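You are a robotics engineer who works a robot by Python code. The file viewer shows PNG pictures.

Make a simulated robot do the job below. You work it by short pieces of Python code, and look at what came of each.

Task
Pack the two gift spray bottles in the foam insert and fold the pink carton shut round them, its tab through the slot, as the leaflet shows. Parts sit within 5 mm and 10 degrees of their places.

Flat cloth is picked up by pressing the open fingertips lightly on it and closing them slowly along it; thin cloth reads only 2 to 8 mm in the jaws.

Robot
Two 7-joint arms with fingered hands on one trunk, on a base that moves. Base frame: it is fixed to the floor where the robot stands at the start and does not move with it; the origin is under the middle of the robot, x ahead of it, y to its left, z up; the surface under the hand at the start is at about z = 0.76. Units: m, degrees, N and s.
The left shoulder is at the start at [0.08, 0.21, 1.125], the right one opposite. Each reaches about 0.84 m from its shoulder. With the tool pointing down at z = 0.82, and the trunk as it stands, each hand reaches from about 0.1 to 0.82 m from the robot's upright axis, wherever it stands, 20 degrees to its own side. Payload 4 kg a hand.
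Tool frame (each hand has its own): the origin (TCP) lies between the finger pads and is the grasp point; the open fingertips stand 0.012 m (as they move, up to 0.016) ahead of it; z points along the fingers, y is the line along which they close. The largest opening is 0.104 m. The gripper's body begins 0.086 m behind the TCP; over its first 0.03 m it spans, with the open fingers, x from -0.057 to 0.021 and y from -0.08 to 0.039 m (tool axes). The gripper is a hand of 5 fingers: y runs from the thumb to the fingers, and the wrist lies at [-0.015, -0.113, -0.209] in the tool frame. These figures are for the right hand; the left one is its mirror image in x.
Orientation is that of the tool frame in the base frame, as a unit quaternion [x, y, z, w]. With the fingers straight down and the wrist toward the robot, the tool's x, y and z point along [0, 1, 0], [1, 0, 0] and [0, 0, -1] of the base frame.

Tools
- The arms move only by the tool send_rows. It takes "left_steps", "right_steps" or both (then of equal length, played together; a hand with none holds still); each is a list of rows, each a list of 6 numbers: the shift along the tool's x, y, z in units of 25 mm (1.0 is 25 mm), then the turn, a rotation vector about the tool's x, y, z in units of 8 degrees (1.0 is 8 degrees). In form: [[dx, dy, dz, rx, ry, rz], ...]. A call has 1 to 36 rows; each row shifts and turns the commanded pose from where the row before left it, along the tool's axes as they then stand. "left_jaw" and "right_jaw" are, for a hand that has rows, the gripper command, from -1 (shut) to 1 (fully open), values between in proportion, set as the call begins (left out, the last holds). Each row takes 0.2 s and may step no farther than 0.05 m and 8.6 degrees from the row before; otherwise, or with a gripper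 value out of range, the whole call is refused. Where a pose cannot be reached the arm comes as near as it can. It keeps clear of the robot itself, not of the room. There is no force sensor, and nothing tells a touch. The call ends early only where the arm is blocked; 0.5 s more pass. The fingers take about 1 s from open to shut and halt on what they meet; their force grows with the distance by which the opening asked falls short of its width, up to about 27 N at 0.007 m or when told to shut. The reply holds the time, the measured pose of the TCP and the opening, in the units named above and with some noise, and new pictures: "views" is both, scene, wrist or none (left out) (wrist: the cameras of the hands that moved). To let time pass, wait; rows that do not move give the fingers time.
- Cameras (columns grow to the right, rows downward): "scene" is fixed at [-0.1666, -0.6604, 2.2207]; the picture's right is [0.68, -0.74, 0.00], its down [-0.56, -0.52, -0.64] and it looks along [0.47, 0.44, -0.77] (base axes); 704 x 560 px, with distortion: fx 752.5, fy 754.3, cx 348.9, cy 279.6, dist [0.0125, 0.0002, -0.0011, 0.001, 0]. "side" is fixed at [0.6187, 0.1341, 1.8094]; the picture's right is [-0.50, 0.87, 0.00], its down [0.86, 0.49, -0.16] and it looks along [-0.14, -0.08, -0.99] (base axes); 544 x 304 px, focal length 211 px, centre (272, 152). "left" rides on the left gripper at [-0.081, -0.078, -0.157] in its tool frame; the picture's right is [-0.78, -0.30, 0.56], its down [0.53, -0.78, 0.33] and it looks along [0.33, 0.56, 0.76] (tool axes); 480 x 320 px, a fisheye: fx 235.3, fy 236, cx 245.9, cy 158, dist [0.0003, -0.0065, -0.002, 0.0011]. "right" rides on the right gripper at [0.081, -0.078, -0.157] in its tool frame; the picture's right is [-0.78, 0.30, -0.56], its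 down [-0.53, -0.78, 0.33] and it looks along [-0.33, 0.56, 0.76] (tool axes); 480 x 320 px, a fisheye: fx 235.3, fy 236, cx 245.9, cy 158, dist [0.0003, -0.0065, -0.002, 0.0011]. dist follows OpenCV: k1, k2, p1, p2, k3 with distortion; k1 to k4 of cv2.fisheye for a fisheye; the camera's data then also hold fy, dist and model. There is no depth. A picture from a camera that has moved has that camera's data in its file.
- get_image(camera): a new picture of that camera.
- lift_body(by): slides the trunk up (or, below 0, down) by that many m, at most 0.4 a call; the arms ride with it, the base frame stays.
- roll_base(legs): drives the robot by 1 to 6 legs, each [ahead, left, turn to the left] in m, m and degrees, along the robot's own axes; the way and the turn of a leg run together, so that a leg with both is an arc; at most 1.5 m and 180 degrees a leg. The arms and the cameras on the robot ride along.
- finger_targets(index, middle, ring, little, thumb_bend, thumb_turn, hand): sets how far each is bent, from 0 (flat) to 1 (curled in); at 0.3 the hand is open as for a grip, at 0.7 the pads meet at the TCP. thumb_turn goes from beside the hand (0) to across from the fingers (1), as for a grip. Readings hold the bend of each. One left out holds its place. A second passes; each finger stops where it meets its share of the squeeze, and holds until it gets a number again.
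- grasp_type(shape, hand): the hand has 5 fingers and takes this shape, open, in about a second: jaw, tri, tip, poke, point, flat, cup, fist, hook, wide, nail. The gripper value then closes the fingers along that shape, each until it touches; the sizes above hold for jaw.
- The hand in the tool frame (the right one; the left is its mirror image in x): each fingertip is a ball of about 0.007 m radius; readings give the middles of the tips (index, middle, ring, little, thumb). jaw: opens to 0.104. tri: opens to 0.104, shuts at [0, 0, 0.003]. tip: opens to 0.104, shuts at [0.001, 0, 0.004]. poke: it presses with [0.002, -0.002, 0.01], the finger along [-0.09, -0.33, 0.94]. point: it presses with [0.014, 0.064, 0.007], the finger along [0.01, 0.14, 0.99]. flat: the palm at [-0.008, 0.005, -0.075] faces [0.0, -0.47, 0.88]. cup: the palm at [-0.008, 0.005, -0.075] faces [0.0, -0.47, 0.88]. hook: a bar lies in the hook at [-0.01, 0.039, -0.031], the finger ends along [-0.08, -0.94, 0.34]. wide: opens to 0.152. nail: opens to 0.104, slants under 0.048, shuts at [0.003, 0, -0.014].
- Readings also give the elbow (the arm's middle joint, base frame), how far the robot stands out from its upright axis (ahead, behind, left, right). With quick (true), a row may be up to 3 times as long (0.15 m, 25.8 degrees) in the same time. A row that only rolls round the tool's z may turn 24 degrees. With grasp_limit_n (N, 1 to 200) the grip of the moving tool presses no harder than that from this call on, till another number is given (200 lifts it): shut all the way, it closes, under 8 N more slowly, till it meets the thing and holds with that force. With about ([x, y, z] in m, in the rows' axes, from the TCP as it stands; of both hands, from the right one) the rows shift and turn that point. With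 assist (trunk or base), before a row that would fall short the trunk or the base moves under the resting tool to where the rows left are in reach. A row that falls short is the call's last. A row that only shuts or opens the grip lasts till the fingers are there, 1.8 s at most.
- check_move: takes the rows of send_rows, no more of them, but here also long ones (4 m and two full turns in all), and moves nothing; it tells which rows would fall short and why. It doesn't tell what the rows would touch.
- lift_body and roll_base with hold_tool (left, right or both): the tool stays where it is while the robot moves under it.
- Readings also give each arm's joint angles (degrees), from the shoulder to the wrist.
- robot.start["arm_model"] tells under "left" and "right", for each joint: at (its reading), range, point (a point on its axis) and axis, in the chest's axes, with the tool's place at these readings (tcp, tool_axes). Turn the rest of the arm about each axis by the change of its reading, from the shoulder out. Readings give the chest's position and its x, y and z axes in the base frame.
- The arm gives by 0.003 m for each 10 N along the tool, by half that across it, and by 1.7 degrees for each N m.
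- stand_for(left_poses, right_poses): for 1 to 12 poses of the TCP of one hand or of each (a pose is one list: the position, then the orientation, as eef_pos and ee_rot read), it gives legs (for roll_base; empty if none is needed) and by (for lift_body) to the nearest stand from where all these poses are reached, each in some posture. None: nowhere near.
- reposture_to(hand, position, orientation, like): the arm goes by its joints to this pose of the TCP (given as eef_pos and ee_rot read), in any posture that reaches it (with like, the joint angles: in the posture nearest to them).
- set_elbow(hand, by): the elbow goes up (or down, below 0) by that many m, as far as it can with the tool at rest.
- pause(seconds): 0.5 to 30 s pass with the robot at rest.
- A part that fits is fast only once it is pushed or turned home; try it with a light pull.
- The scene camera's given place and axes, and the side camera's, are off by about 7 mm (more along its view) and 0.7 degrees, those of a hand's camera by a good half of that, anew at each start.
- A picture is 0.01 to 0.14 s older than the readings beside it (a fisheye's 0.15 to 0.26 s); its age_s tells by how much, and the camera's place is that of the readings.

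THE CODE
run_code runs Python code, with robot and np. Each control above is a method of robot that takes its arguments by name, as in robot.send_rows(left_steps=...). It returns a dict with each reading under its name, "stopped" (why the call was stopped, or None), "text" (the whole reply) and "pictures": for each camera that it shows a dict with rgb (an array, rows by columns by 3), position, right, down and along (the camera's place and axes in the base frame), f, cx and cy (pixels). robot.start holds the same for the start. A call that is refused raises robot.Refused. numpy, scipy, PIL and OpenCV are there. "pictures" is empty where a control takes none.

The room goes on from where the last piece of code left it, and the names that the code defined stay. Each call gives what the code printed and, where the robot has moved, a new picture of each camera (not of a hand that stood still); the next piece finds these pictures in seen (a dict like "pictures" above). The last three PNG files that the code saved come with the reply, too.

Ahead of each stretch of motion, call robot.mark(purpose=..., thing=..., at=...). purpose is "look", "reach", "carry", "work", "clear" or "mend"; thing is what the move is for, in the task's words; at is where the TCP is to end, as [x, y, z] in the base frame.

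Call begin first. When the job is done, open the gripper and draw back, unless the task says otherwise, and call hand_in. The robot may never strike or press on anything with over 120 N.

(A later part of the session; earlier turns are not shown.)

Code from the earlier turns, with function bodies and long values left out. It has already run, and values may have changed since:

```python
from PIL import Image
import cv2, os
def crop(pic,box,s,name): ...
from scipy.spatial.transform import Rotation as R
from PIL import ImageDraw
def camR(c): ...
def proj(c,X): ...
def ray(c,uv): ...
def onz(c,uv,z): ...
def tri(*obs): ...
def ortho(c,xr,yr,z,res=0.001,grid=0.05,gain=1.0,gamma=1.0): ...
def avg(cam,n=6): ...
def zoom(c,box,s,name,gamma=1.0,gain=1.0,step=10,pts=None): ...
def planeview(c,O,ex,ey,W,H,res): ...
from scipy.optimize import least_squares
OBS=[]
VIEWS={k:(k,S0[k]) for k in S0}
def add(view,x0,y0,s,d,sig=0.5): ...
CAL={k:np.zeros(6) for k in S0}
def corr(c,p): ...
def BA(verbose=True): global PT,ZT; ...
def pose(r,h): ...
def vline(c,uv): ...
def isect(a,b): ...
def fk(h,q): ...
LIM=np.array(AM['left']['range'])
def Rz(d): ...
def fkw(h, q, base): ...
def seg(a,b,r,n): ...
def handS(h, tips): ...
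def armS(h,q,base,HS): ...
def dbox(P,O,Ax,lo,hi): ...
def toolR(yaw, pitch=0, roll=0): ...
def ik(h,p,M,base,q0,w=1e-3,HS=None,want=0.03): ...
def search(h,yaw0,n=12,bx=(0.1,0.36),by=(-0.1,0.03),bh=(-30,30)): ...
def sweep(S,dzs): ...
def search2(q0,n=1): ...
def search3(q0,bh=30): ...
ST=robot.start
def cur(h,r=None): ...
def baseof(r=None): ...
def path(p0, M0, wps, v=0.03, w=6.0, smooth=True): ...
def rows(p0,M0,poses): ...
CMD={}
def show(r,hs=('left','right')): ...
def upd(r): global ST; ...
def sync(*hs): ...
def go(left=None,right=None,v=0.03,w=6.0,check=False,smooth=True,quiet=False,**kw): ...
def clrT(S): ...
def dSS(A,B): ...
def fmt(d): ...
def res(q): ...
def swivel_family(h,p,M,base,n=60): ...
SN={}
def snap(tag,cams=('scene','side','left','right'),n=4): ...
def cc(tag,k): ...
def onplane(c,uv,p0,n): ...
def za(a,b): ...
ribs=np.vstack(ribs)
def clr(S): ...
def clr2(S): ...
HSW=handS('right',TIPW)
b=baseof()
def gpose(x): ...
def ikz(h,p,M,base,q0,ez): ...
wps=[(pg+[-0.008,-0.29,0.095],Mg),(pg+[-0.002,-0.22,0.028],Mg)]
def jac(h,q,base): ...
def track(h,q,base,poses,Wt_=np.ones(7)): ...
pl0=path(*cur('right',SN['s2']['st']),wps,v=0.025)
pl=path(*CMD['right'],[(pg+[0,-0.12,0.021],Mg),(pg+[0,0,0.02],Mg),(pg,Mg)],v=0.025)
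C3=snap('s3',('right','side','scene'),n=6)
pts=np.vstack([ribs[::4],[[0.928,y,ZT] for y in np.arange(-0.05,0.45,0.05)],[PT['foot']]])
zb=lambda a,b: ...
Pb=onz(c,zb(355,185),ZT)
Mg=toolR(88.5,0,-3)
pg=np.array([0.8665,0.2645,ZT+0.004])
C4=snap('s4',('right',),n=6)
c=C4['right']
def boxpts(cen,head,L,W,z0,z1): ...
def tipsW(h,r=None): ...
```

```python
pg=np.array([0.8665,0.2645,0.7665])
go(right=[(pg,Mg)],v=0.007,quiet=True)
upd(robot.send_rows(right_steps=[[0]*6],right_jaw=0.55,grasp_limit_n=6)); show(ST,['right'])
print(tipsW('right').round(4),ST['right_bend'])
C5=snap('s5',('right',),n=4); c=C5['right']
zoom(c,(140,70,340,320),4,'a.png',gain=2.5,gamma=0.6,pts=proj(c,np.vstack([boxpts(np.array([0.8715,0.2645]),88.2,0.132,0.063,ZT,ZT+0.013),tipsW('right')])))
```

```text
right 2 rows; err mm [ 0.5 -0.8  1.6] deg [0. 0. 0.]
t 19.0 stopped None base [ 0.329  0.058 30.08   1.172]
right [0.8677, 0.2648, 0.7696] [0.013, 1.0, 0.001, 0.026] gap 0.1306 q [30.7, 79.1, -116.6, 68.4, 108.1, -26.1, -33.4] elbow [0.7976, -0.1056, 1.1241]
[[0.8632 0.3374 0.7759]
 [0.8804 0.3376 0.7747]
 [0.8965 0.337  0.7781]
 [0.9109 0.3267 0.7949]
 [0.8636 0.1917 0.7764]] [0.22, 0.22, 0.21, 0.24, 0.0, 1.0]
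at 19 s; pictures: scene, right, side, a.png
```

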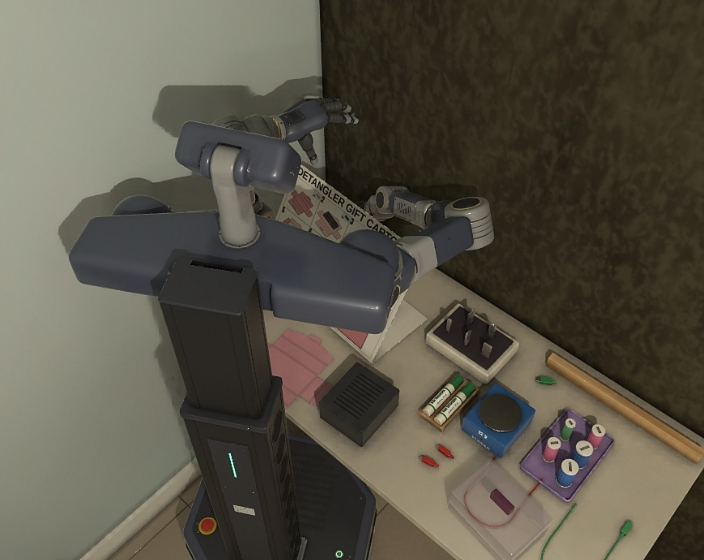

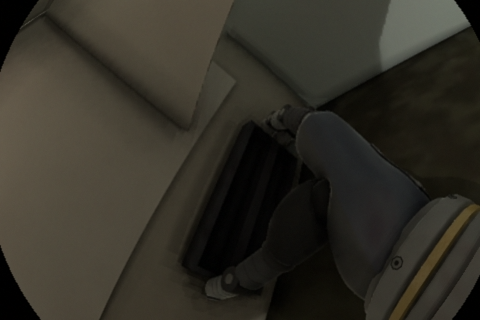

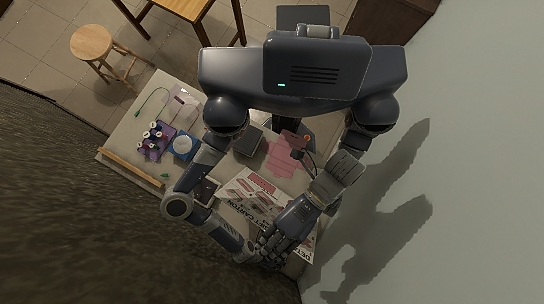

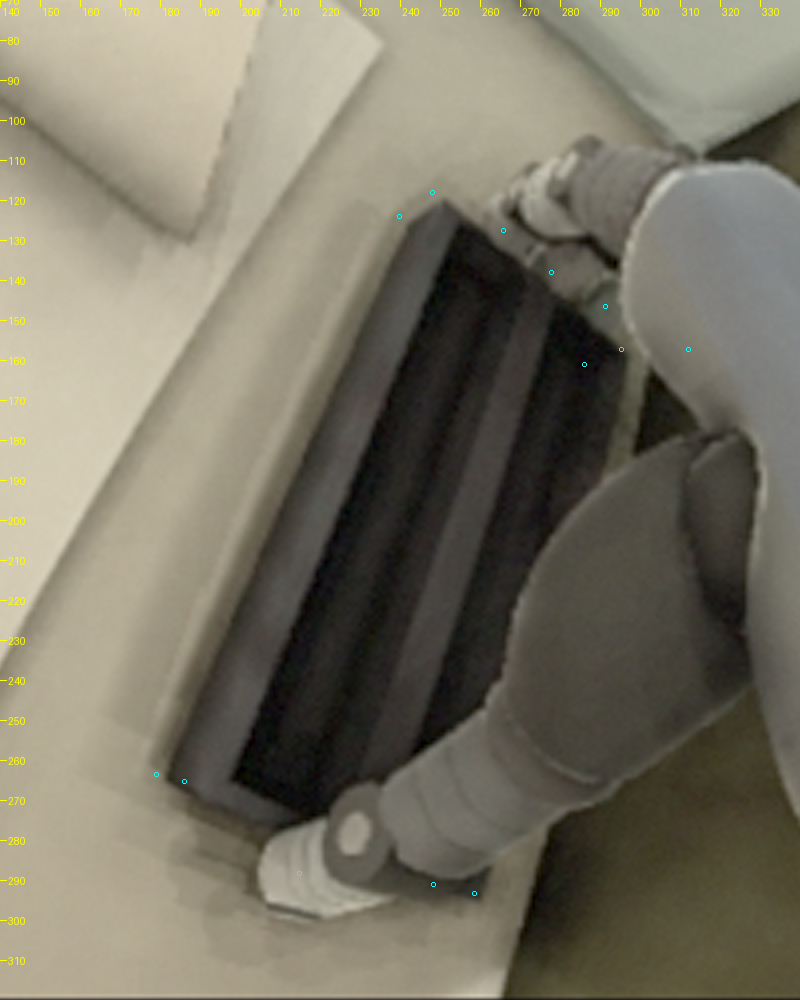

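```python
robot.mark(purpose='carry',thing='foam insert',at=[0.447,0.113,0.772])
go(right=[([0.8665,0.2625,0.7760],Mg,0.005),([0.8665,0.245,0.7825],Mg,0.012)])
print(tipsW('right').round(4),ST['right_bend'])
C6=snap('s6',('right',),n=4); c=C6['right']
zoom(c,(140,70,340,320),4,'a.png',gain=2.5,gamma=0.6)
```

```text
right 4 rows; err mm [ 0.6 -0.7 -0.1] deg [0. 0. 0.]
t 20.3 stopped None base [ 0.329  0.058 30.085  1.172]
right [0.8671, 0.2443, 0.7824] [0.013, 1.0, 0.0, 0.026] gap 0.1307 q [34.8, 81.3, -116.6, 73.3, 107.1, -26.8, -32.4] elbow [0.7956, -0.1285, 1.1347]
[[0.8626 0.3169 0.7885]
 [0.8798 0.3171 0.7873]
 [0.8957 0.3157 0.7909]
 [0.9103 0.3063 0.8075]
 [0.8656 0.1702 0.7898]] [0.22, 0.23, 0.21, 0.24, 0.0, 1.0]
at 20 s; pictures: scene, right, side, a.png
```

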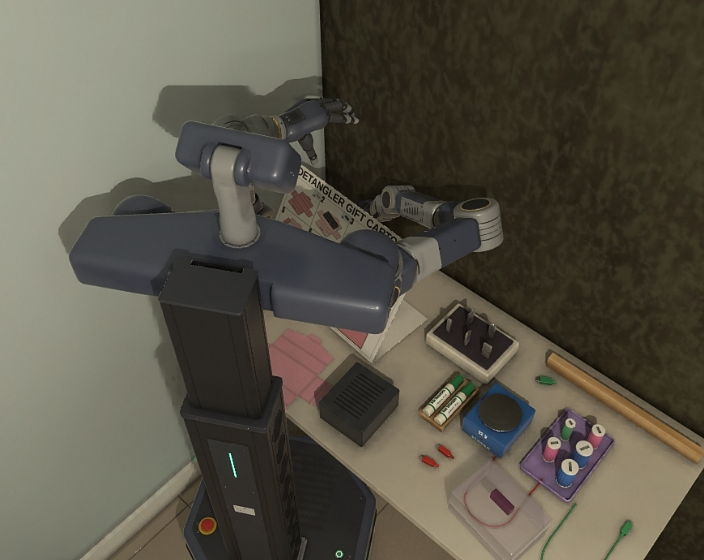

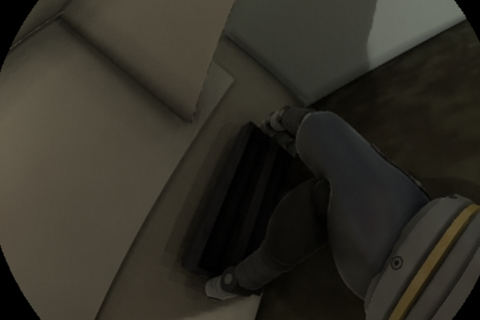

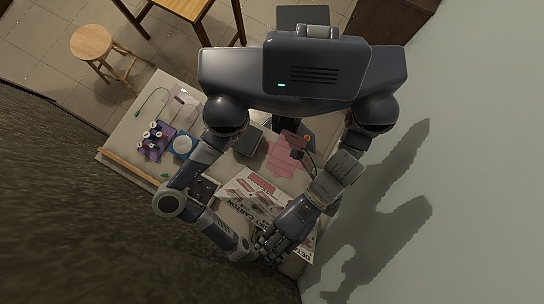

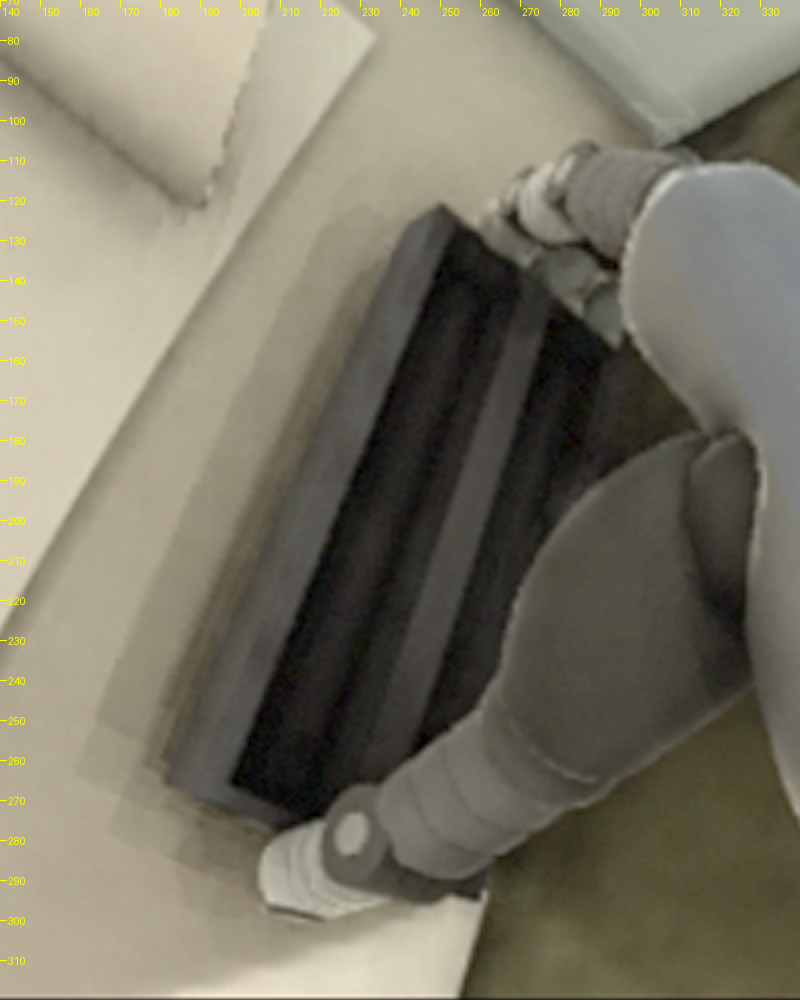

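```python
wps=[([0.8668,0.141,0.7825],Mg),([0.865,0.045,0.790],Mg),([0.858,-0.02,0.868],Mg),([0.836,-0.117,0.966],Mg)]
pl=path(*CMD['right'],wps,v=0.027)
HSW2=np.vstack([handS('right',np.array(ST['right_fingertips']))]+[seg([x,-0.06,0],[x,0.06,0],0.008,9) for x in(-0.03,0.02)])
mins={}
for (p,M),q in zip(pl,track('right',ST['right_joint angles'],baseof(),pl)):
    for k,v in clr2(armS('right',q,baseof(),HSW2)).items(): mins[k]=min(mins.get(k,9),v)
print(fmt(mins),q.round(0))
assert min(mins.values())>0.012
go(right=wps,v=0.027)
upd(robot.roll_base(legs=[[-0.277,0.026,-25]])); show(ST); sync('left','right')
```

```text
{'leaf': 0.028, 'rib': 0.018, 'wx': 0.015, 'wy': 0.14, 'blades': 0.021} [102.  98. -96.  97. 132. -66. -74.]
right 18 rows; err mm [-1.3  1.7  2.7] deg [0.  0.  0.1]
t 24.5 stopped None base [ 0.329  0.056 30.085  1.167]
right [0.8347, -0.1153, 0.9687] [0.012, 1.0, 0.0, 0.026] gap 0.1307 q [102.3, 99.4, -95.7, 98.3, 133.2, -66.3, -74.0] elbow [0.5732, -0.373, 1.2173]
t 27.0 stopped None base [ 6.300e-02 -3.000e-03  5.635e+00  1.166e+00]
left [0.4665, -0.0395, 1.2336] [0.858, 0.39, 0.188, 0.275] gap 0.1039 q [-23.0, 69.1, -13.5, 120.4, 18.6, -109.0, 8.8] elbow [0.3827, 0.1363, 1.0429]
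right [0.4533, -0.3677, 0.9682] [0.224, 0.974, -0.006, 0.025] gap 0.1301 q [102.2, 99.4, -95.7, 98.2, 133.2, -66.3, -74.0] elbow [0.106, -0.4946, 1.2179]
at 27 s; pictures: scene, right, left, side
```

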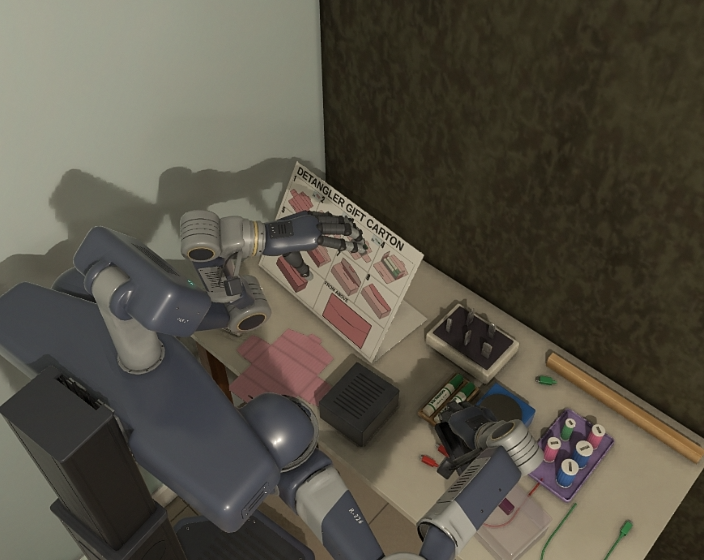

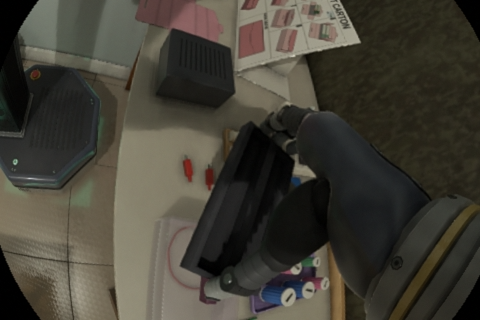

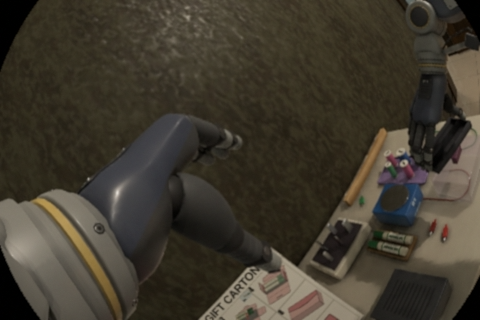

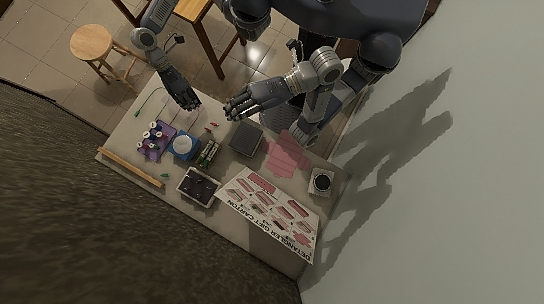

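```python
C7=snap('s7',n=6); c=C7['right']
p5,M5=cur('right',SN['s5']['st'])
INS=(boxpts(np.array([0.873,0.2645]),88.2,0.132,0.063,ZT,ZT+0.013)-p5)@M5   # corners in tool frame
p,M=cur('right'); Wd=INS@M.T+p
zoom(c,(160,100,320,310),4.5,'a.png',gain=2,gamma=0.6,pts=proj(c,Wd))
zoom(C7['left'],(395,80,480,190),8,'b.png',gain=2,gamma=0.6,pts=proj(C7['left'],np.vstack([Wd,tipsW('right')])))
zoom(C7['scene'],(420,385,520,480),8,'c.png',gain=2,gamma=0.6,pts=proj(C7['scene'],np.vstack([Wd,tipsW('right')])))
```

```text
at 27 s; pictures: a.png, b.png, c.png
```

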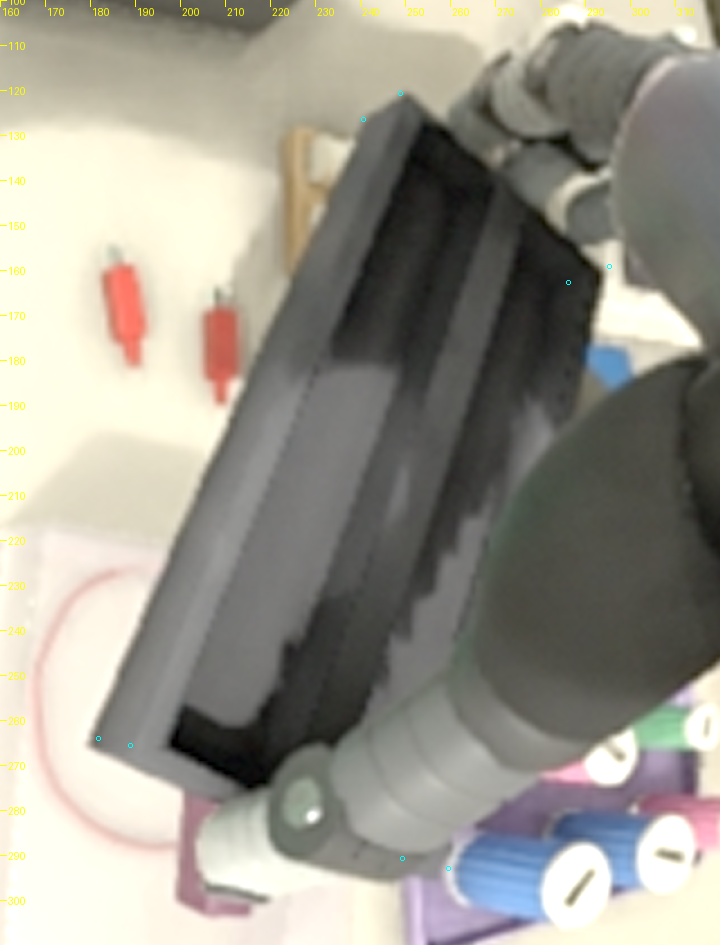

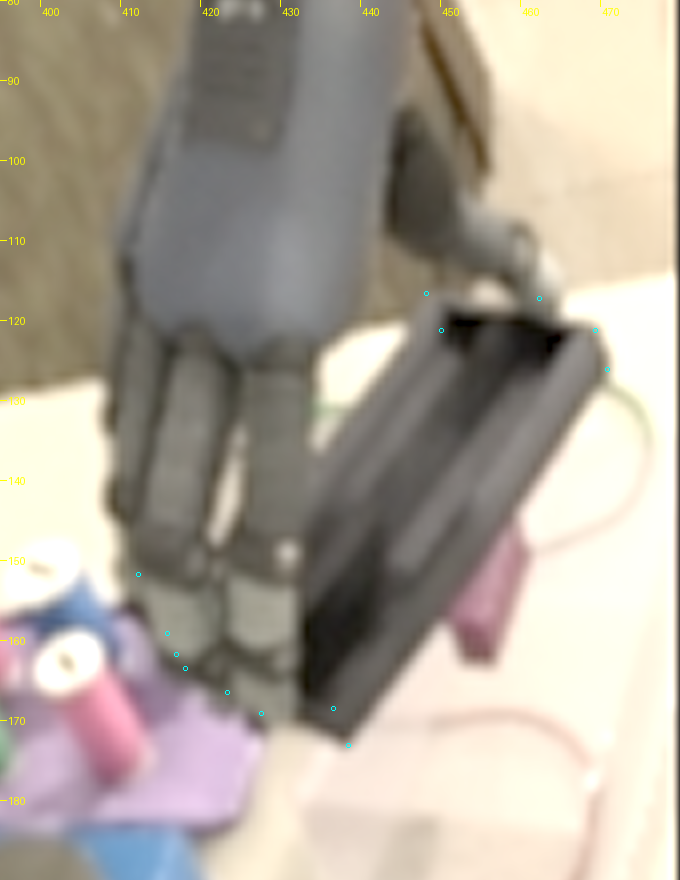

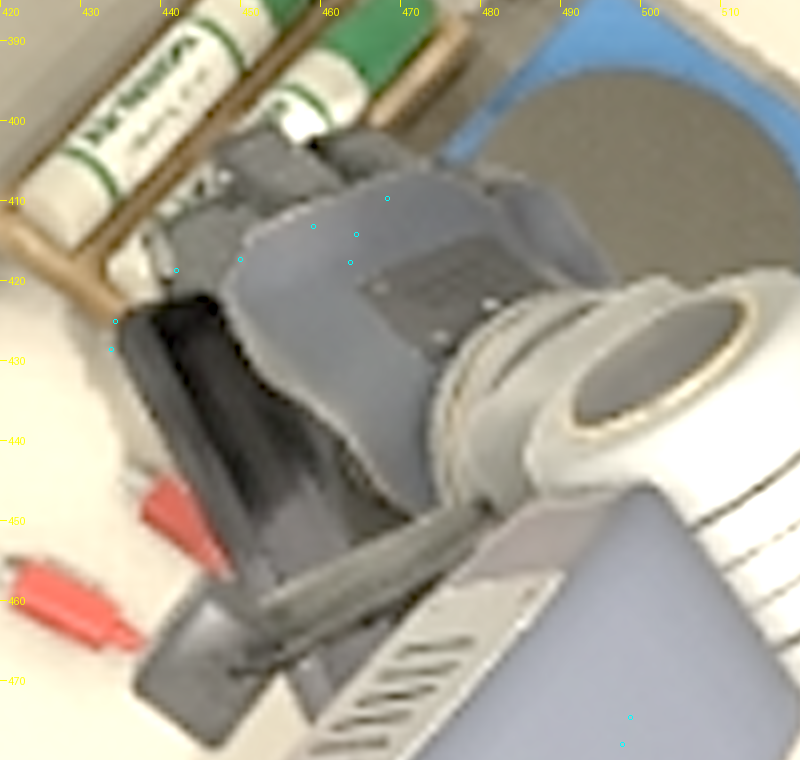

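```python
Q=np.array([PT[n] for n in['cBFL','cBFR','cBNL','cBNR']]); CO=Q.mean(0)
dv=(Q[0]+Q[2]-Q[1]-Q[3]); 
prs=[('cBFL','cBFR'),('cBNL','cBNR'),('cFL','cFR'),('cNL','cNR')]
dv=sum(PT[a]-PT[b_] for a,b_ in prs); CH=np.degrees(np.arctan2(dv[1],dv[0]))-90; print(CO.round(4),CH)
def cw(u,v,z=0): return np.array([CO[0],CO[1],ZT])+Rz(CH)@[u,v,z]
for n in PT:
    if n[0]=='c': print(n,(Rz(-CH)@(PT[n]-CO)*1000).round(1)[:2],end='; ')
Mi=Rz(CH+90-88.2)@M5; ic=INS.mean(0)
pi_=cw(0,0,0.0065+0.001)-Mi@ic; print(pi_)
pLw=np.array([0.41,0.27,0.90]); MLw=toolR(-15,0,0)@R.from_euler('x',-15,degrees=True).as_matrix(); print(MLw.round(2))
def sim(left=None,right=None,v=0.03,w=6,HL=None,HR=None,every=1,env=None):
    env=env or clrT
    pl={h:path(*CMD[h],wp,v,w) if wp else [CMD[h]] for h,wp in(('left',left),('right',right))}
    n=max(map(len,pl.values())); b=baseof()
    for h in pl: pl[h]+=[pl[h][-1]]*(n-len(pl[h]))
    HS={'left':HL,'right':HR}
    for h in HS:
        if HS[h] is None:
            t=np.array(ST[h+'_fingertips']); 
            if h=='left': t=t*[-1,1,1]
            HS[h]=handS(h,t)
    qs={h:track(h,ST[h+'_joint angles'],b,pl[h]) for h in pl}
    mins={'left':{},'right':{}}; dm=9
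    for i in range(n):
        S={h:armS(h,qs[h][i],b,HS[h]) for h in pl}; dm=min(dm,dSS(S['left'],S['right']))
        for h in pl:
            for k,x in env(S[h]).items(): mins[h][k]=min(mins[h].get(k,9),x)
    for h in pl:
        pe=fkw(h,qs[h][-1],b); print(h,'q',qs[h][-1].round(0),'err',np.linalg.norm(pe[0]-pl[h][-1][0]).round(4),'elbow',pe[2][3].round(3),{k:round(float(x),3) for k,x in mins[h].items() if x<0.08})
    print(n,'rows; between arms',round(dm,3),'at end',round(dSS(S['left'],S['right']),3))
    return qs
def clrT(S):
    P=S[:,:3]; r=S[:,3]; d=clr2(S); I=np.eye(3); z=np.zeros(3)
    d['white']=(dbox(P,np.array([0.441,0.259,0]),Rz(-16).T,(0,0,0.7),(0.115,0.105,0.825))-r).min()
    d['power']=(dbox(P,np.array([0.409,-0.036,0]),Rz(3.7).T,(0,-0.118,0.7),(0.134,0,0.833))-r).min()
    d['blue']=(dbox(P,z,I,(0.59,-0.405,0.7),(0.715,-0.29,0.83))-r).min()
    d['table']=(dbox(P,z,I,(0.37,-0.9,0.73),(0.93,0.43,ZT))-r).min()
    return d
Lw=[([0.45,0.15,1.10],toolR(-25,-25,0)),(pLw,MLw)]
Rw=[([0.447,-0.12,0.90],Rz(-8)@Mi,0.03),(pi_+[0,-0.03,0.075],Mi),(pi_+[0,0,0.022],Mi,0.02)]
sim(left=Lw,right=Rw,v=0.04,w=7);
ortho(cc('s1','side'),(0.35,0.62),(0.0,0.45),0.822,res=0.0005,grid=0.02,gain=1.3).save('a.png')
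ortho(cc('s0','left'),(0.35,0.62),(0.0,0.45),ZT,res=0.0005,grid=0.02,gain=1.3).save('b.png')
```

```text
[0.4468 0.1122 0.7643] 4.683420902001345
cBFL [33.5 71.4]; cBFR [ 34.3 -71.2]; cBNL [-33.6  70.6]; cBNR [-34.1 -70.8]; cFL [69.4 70. ]; cFR [ 69.8 -70.8]; cLF [ 32.4 100.7]; cLN [-31.7 100. ]; cNL [-66.8  70.8]; cNR [-67.4 -69.8]; cSL [-102.4   19.4]; cSR [-102.5  -19.2]; cTL [96.6 70.1]; cTR [ 94.5 -71.5]; [0.44151672 0.11190298 0.7706    ]
[[ 0.26  0.93  0.25]
 [ 0.97 -0.25 -0.07]
 [ 0.    0.26 -0.97]]
left q [ 38.  -5.  -4. 133.  40. -92. -40.] err 0.0 elbow [0.087 0.185 0.869] {'wy': 0.06, 'white': 0.078}
right q [  12.   87. -123.   90.   96.  -20.  -18.] err 0.0001 elbow [ 0.456 -0.255  1.164] {'white': 0.057, 'power': 0.028, 'table': 0.024}
19 rows; between arms 0.088 at end 0.103
at 27 s; pictures: a.png, b.png
```

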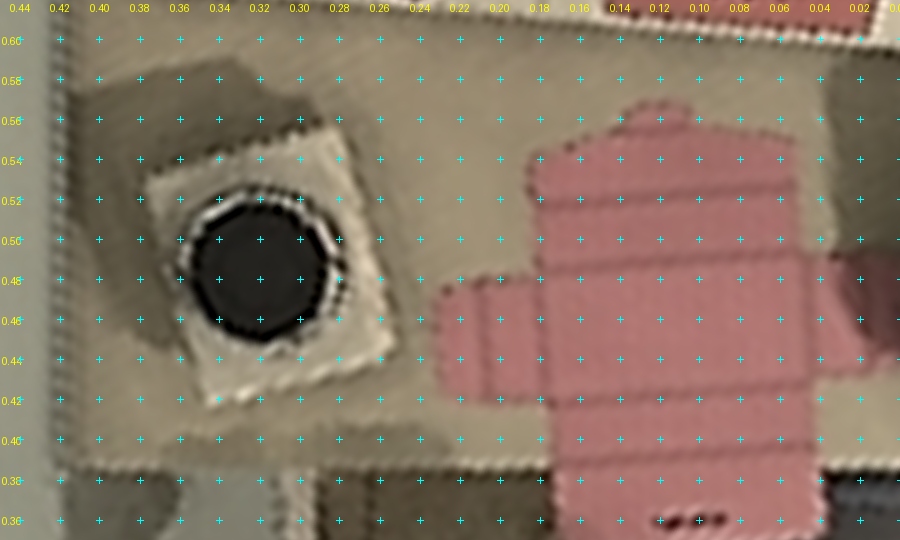

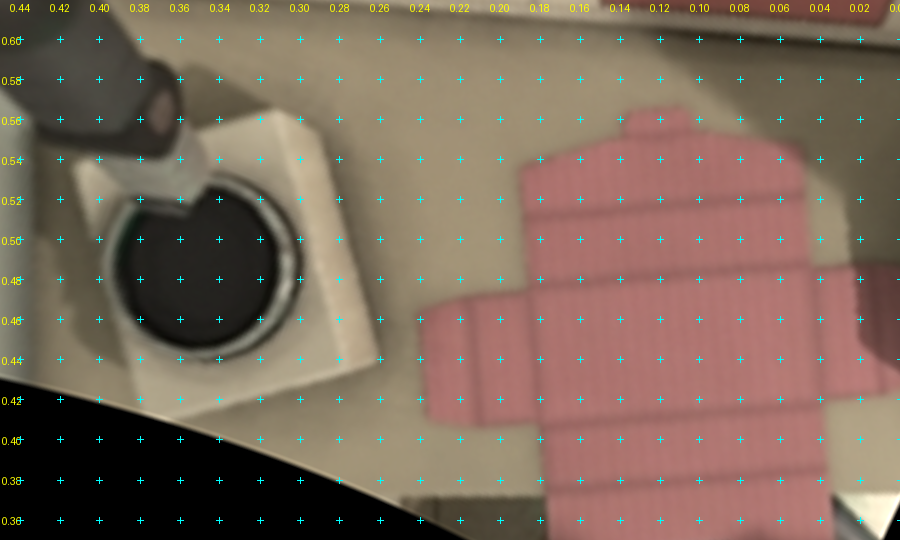

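```python
def clrT(S):
    P=S[:,:3]; r=S[:,3]; d=clr2(S); I=np.eye(3); z=np.zeros(3)
    d['white']=(dbox(P,np.array([0.438,0.261,0]),Rz(15).T,(0,0,0.7),(0.119,0.105,0.825))-r).min()
    d['power']=(dbox(P,np.array([0.409,-0.036,0]),Rz(3.7).T,(0,-0.118,0.7),(0.134,0,0.833))-r).min()
    d['blue']=(dbox(P,z,I,(0.59,-0.405,0.7),(0.715,-0.29,0.83))-r).min()
    d['table']=(dbox(P,z,I,(0.37,-0.9,0.73),(0.93,0.43,ZT))-r).min()
    return d
robot.mark(purpose='carry',thing='foam insert',at=pi_.round(4).tolist())
go(left=Lw,right=Rw,v=0.04,w=7)
C8=snap('s8',n=6)
# carton outline model (u,v)
CART=dict(base=[(-.0338,-.071),(-.0338,.071),(.0338,.071),(.0338,-.071)])
cpts=np.array([PT[n] for n in PT if n[0]=='c'])
p,M=cur('right'); Wd=INS@M.T+p
zoom(C8['right'],(90,40,350,320),3.5,'a.png',gain=1.6,gamma=0.7,pts=proj(C8['right'],np.vstack([Wd,cpts])))
zoom(C8['left'],(260,60,480,320),4,'b.png',gain=1.6,gamma=0.7,pts=proj(C8['left'],np.vstack([Wd,cpts,tipsW('right')])))
```

```text
left 19 rows; err mm [ 0.1  2.3 -1.1] deg [-0.2 -0.1  0.1]
right 19 rows; err mm [1.2 0.1 1. ] deg [ 0.1 -0.1 -0.1]
t 31.9 stopped None base [ 6.300e-02 -1.000e-03  5.641e+00  1.167e+00]
left [0.4101, 0.2723, 0.8989] [0.786, 0.604, 0.079, 0.105] gap 0.1039 q [57.2, -5.3, -21.9, 133.6, 39.3, -92.9, -41.3] elbow [0.0899, 0.1768, 0.8723]
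right [0.4427, 0.112, 0.7936] [-0.043, 0.999, 0.003, 0.027] gap 0.1308 q [12.5, 87.8, -123.2, 91.3, 94.5, -19.8, -16.4] elbow [0.4575, -0.2555, 1.166]
at 32 s; pictures: scene, right, left, side, a.png, b.png
```

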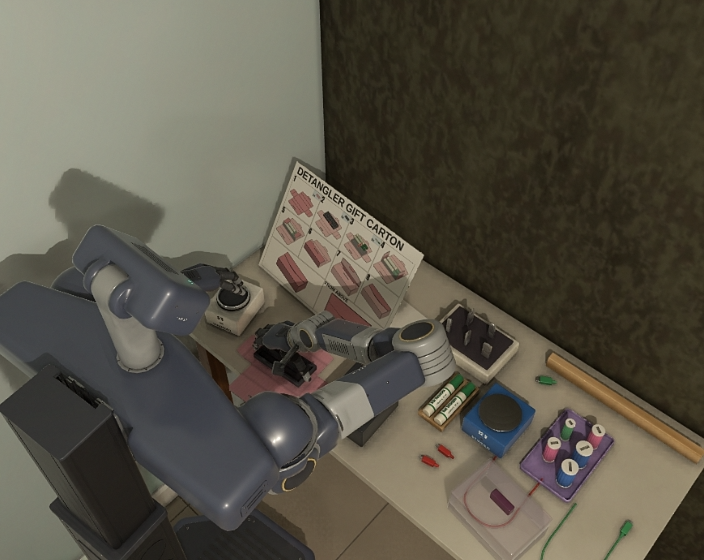

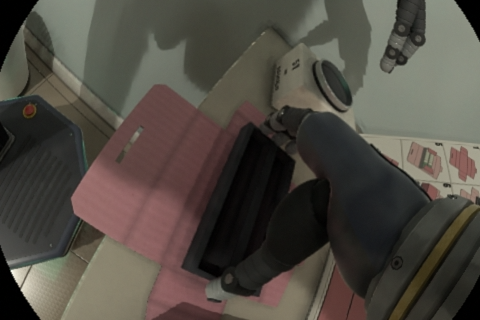

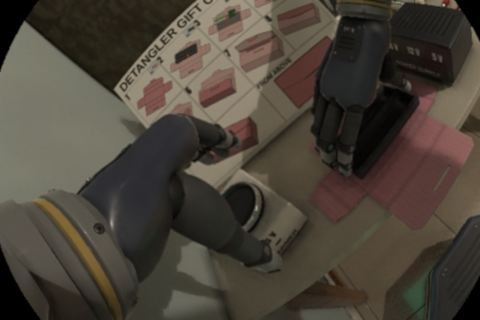

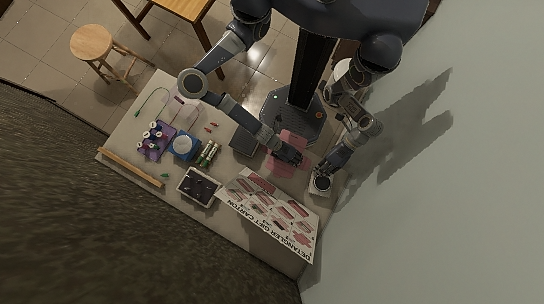

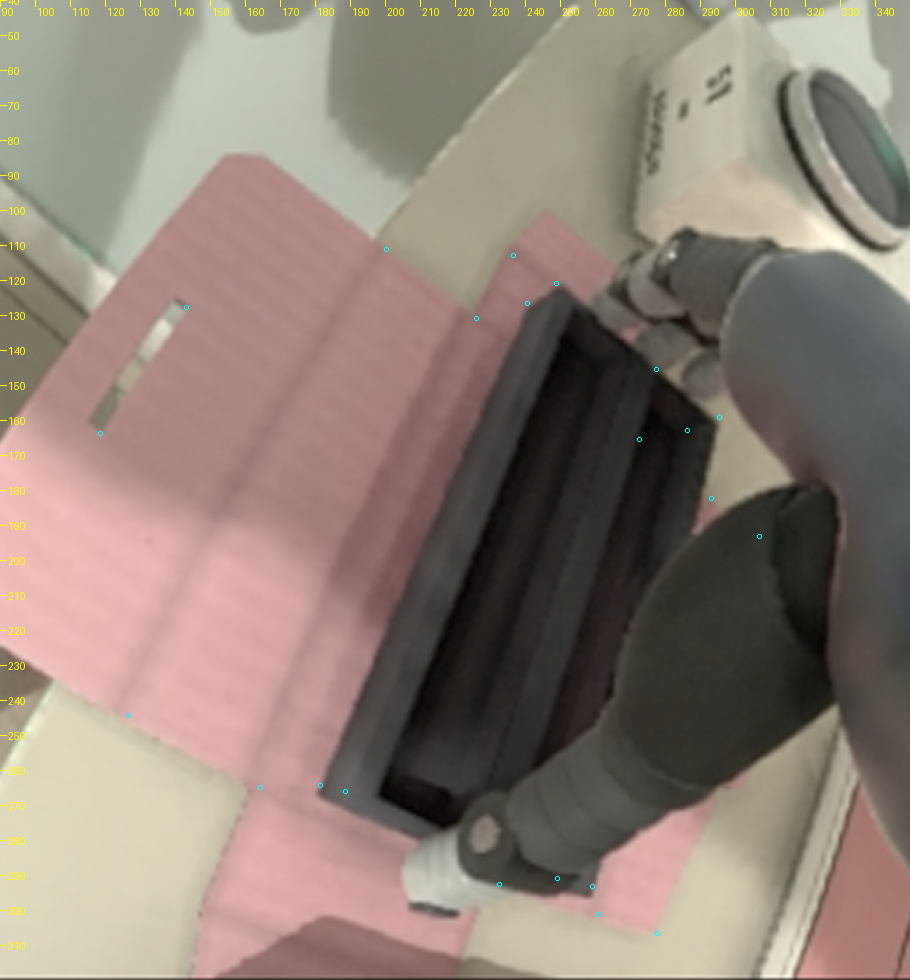

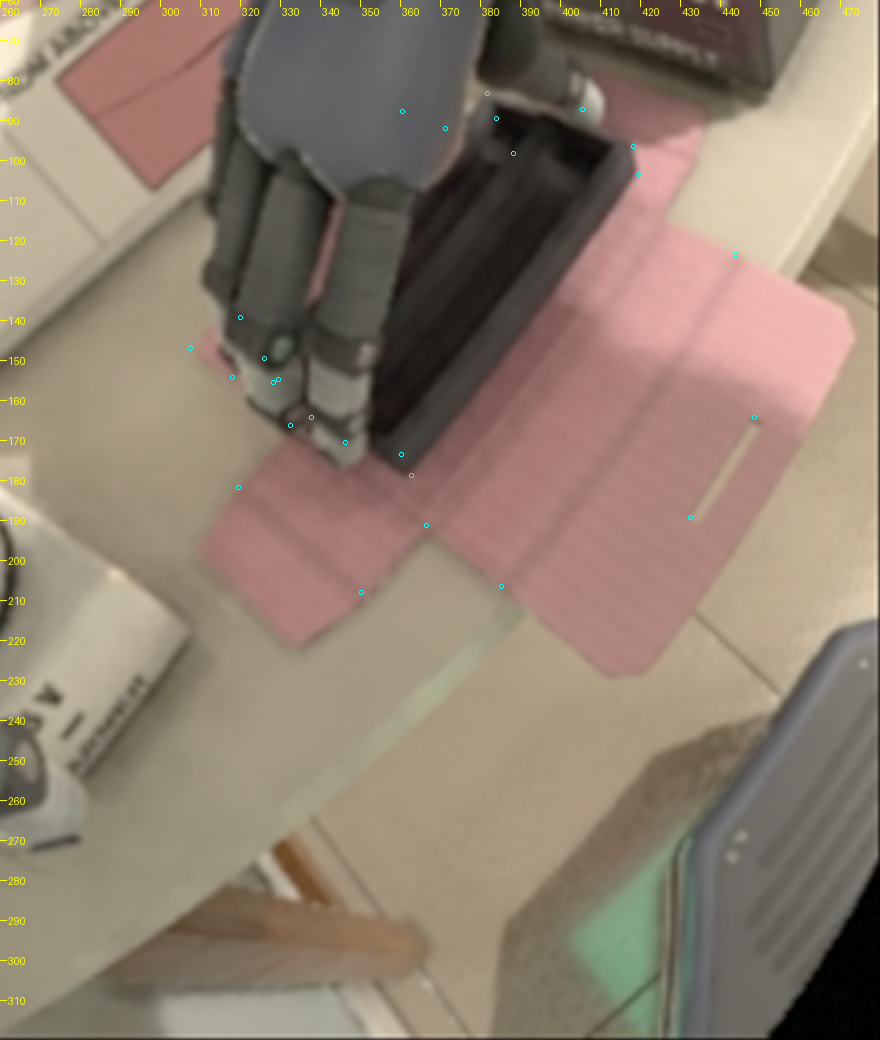

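```python
for h in['left','right']: VIEWS['s8'+h]=(h,SN['s8'][h])
add('s8right',90,40,3.5,dict(cSL=(182,301),cSR=(95,428),cNL=(386,248),cNR=(117,708),cBNR=(249,785),cBNL=(474,314),cTR=(657,934)),0.6)
add('s8left',260,60,4,dict(cBNL=(429,533),cBNR=(666,216),cNL=(505,594),cNR=(745,257),cSL=(694,521),cSR=(757,421),cLN=(364,597),cLF=(238,490),rBL=(153,190),rTL=(57,80)),0.6)
BA(False); print(ZT,{k:((v[:3]*1000).round(1),np.degrees(v[3:]).round(2)) for k,v in CAL.items()})
Q=np.array([PT[n] for n in['cBFL','cBFR','cBNL','cBNR']]); CO=Q.mean(0)
dv=sum(PT[a]-PT[b_] for a,b_ in prs); CH=np.degrees(np.arctan2(dv[1],dv[0]))-90; print(CO.round(4),CH)
def corth(c,z,ur=(-0.135,0.135),vr=(-0.14,0.14),res=0.00025,gain=1.6,gamma=0.8,grid=0.01,lines=None):
    us=np.arange(ur[1],ur[0],-res); vs=np.arange(vr[1],vr[0],-res); U,V=np.meshgrid(us,vs,indexing='ij')
    X=np.stack([U,V,np.full_like(U,z)],-1)@Rz(CH).T+[CO[0],CO[1],ZT]; uv=proj(c,X).astype(np.float32)
    im=cv2.remap(c['rgbf'],uv[...,0],uv[...,1],cv2.INTER_CUBIC)
    I=Image.fromarray((np.clip(im*gain/255,0,1)**gamma*255).astype(np.uint8)); D=ImageDraw.Draw(I)
    for u in np.arange(np.ceil(ur[0]/grid)*grid,ur[1],grid):
        r=(ur[1]-u)/res; D.text((2,r-5),'%d'%round(u*1000),fill=(255,255,0))
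        for v in np.arange(np.ceil(vr[0]/grid)*grid,vr[1],grid):
            q=(vr[1]-v)/res; D.point([(q,r),(q+1,r),(q-1,r),(q,r+1),(q,r-1)],fill=(0,255,255))
    for v in np.arange(np.ceil(vr[0]/grid)*grid,vr[1],grid): D.text(((vr[1]-v)/res-8,2),'%d'%round(v*1000),fill=(255,255,0))
    for L in (lines or []): D.line([((vr[1]-v)/res,(ur[1]-u)/res) for u,v in L],fill=(0,255,0))
    return I
corth(cc('s8','right'),0).save('a.png'); corth(cc('s8','left'),0).save('b.png'); corth(cc('s0','left'),0).save('c.png')
```

```text
0.7622795903172451 {'scene': (array([-2., -4., -4.]), array([ 0.3 , -0.01,  0.43])), 'side': (array([-1.3,  0.6,  8.5]), array([0.32, 0.01, 0.22])), 'left': (array([-3.5, -0.5, -7.3]), array([-0.77,  0.53,  0.15])), 'right': (array([3.8, 0.7, 2.1]), array([-0.45, -0.6 ,  0.18]))}
[0.4462 0.1125 0.7622] 4.490430071401946
at 32 s; pictures: a.png, b.png, c.png
```

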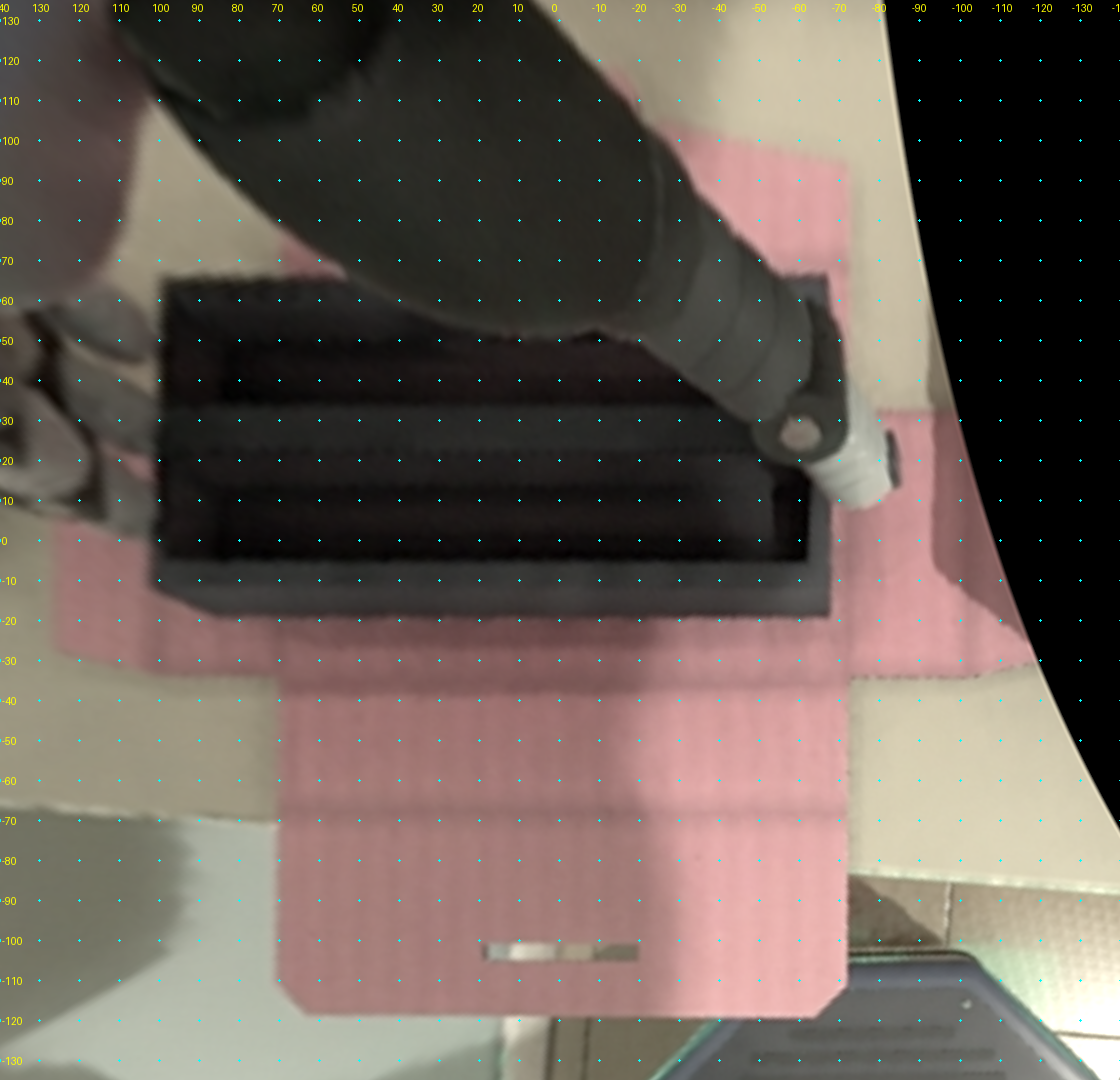

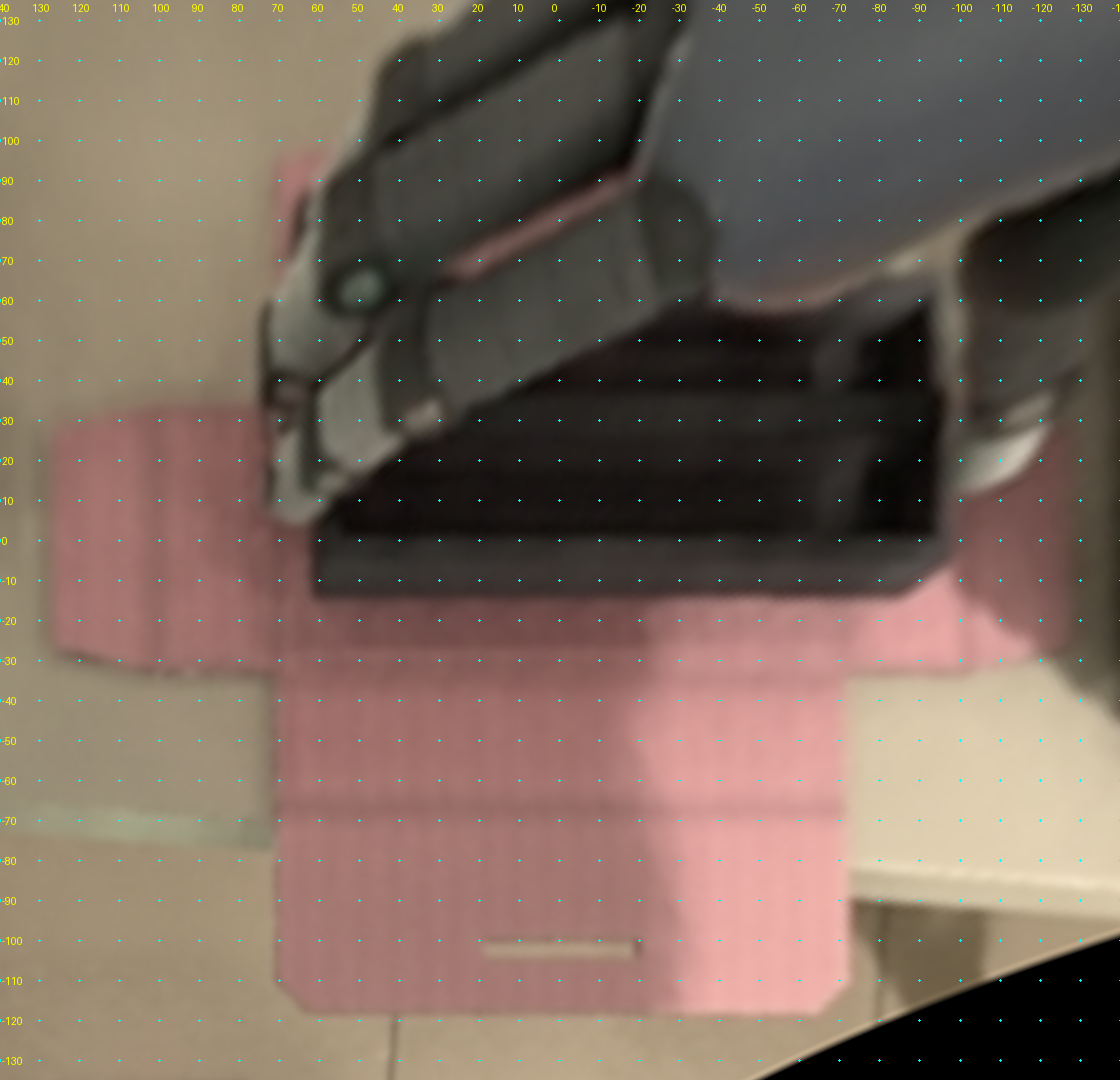

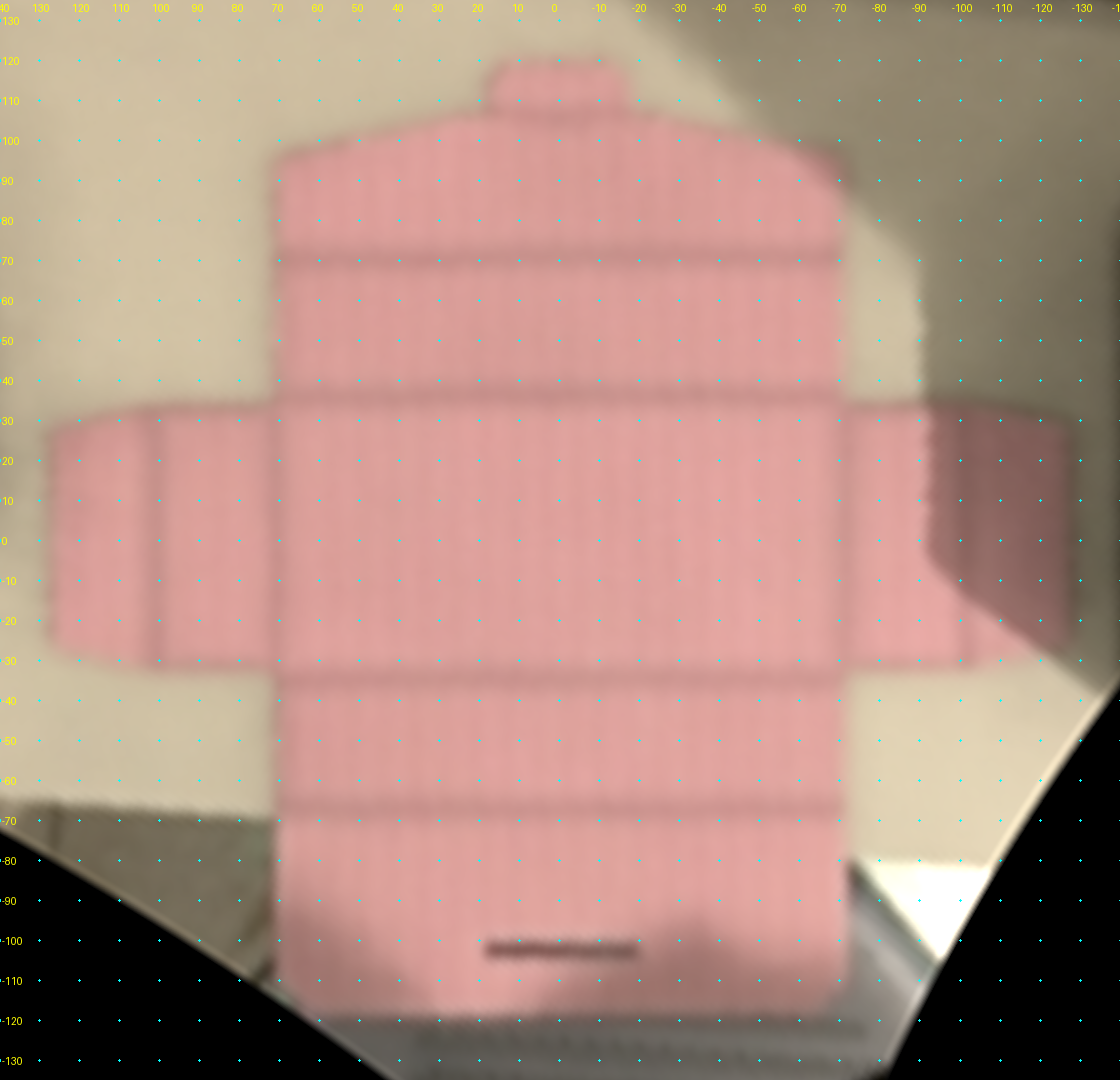

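```python
def ouv(c,u,v,z=0): return proj(c,cw(u/1000,v/1000,z))
cR,cL=cc('s8','right'),cc('s8','left')
# corner signs: (u,v,z)
ob=[(cR,(-19,-67.5),(-1,-1,-1)),(cR,(-19,87),(-1,1,-1)),(cR,(-12,102.5),(-1,1,1)),(cR,(66,100),(1,1,1)),(cR,(66.5,-67),(1,-1,1)),(cL,(-14.3,62),(-1,1,-1)),(cL,(-14,-87),(-1,-1,-1)),(cL,(-5,-98),(-1,-1,1))]
def res(x):
    Rm=R.from_rotvec(np.radians(x[3:6])).as_matrix(); r=[]
    for c,(u,v),s in ob:
        L=x[:3]+Rm@(np.array(s)*x[6:9]/2); r.append(proj(c,cw(*L))-ouv(c,u,v))
    return np.r_[np.concatenate(r)]
s=least_squares(res,[0,0,0.03,0,0,0,0.063,0.132,0.013]); xi=s.x; print((xi[:3]*1000).round(1),xi[3:6].round(1),(xi[6:]*1000).round(1),s.fun.round(1))
p,M=cur('right'); print(p,CMD['right'][0],tipsW('right').round(4))
```

```text
[ 4.7 -0.8 28.6] [-0.4  1.9 -0.1] [ 64.  135.9  13.5] [ 0.5  0.2  0.3 -0.   0.3  0.2 -0.1  0.   0.1 -0.2  0.5  0.4  0.5  0.4
  0.8  0. ]
[0.4427 0.112  0.7936] [0.44151672 0.11190298 0.7926    ] [[0.4297 0.1833 0.7991]
 [0.4465 0.1845 0.7974]
 [0.4631 0.1849 0.8028]
 [0.4786 0.1783 0.819 ]
 [0.4483 0.0379 0.8003]]
at 32 s; pictures: none, as the robot has not moved
```

```python
def meas(n=6):
    rs=[robot.get_image(camera='side') for _ in range(n)]
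    r=dict(rs[-1])
    for k in r:
        if k.endswith(('_eef_pos','_fingertips','_joint angles','_finger_gap','chest position')): r[k]=np.mean([x[k] for x in rs],0).round(5).tolist()
        if k.endswith('_ee_rot'): r[k]=R.from_quat([x[k] for x in rs]).mean().as_quat().tolist()
    return r
r=meas(); print(r.get('right_eef_pos'),CMD['right'][0])
tgt=CMD['right'][0]+Rz(CH)@[-0.0047,0.0003,-0.0195]
go(right=[(tgt,Mi)],v=0.007)
C9=snap('s9',('left','right'),n=6)
L=[[(-.0353,-.072),(-.0353,.071),(.0353,.071),(.0353,-.072),(-.0353,-.072)]]
corth(C9['right'],0.002,ur=(-0.075,0.075),vr=(-0.11,0.11),res=0.0002,lines=L,gamma=0.6).save('a.png'); corth(C9['left'],0.002,ur=(-0.075,0.075),vr=(-0.11,0.11),res=0.0002,lines=L,gamma=0.6).save('b.png')
```

```text
None [0.44151672 0.11190298 0.7926    ]
right 3 rows; err mm [ 1.2 -1.2  2.3] deg [-0.  -0.1  0. ]
t 32.7 stopped None base [ 6.300e-02 -1.000e-03  5.641e+00  1.167e+00]
right [0.438, 0.1106, 0.7754] [-0.044, 0.999, 0.002, 0.027] gap 0.1308 q [11.7, 85.5, -125.1, 90.1, 91.4, -17.9, -14.7] elbow [0.4567, -0.2512, 1.1539]
at 33 s; pictures: scene, right, side, a.png, b.png
```

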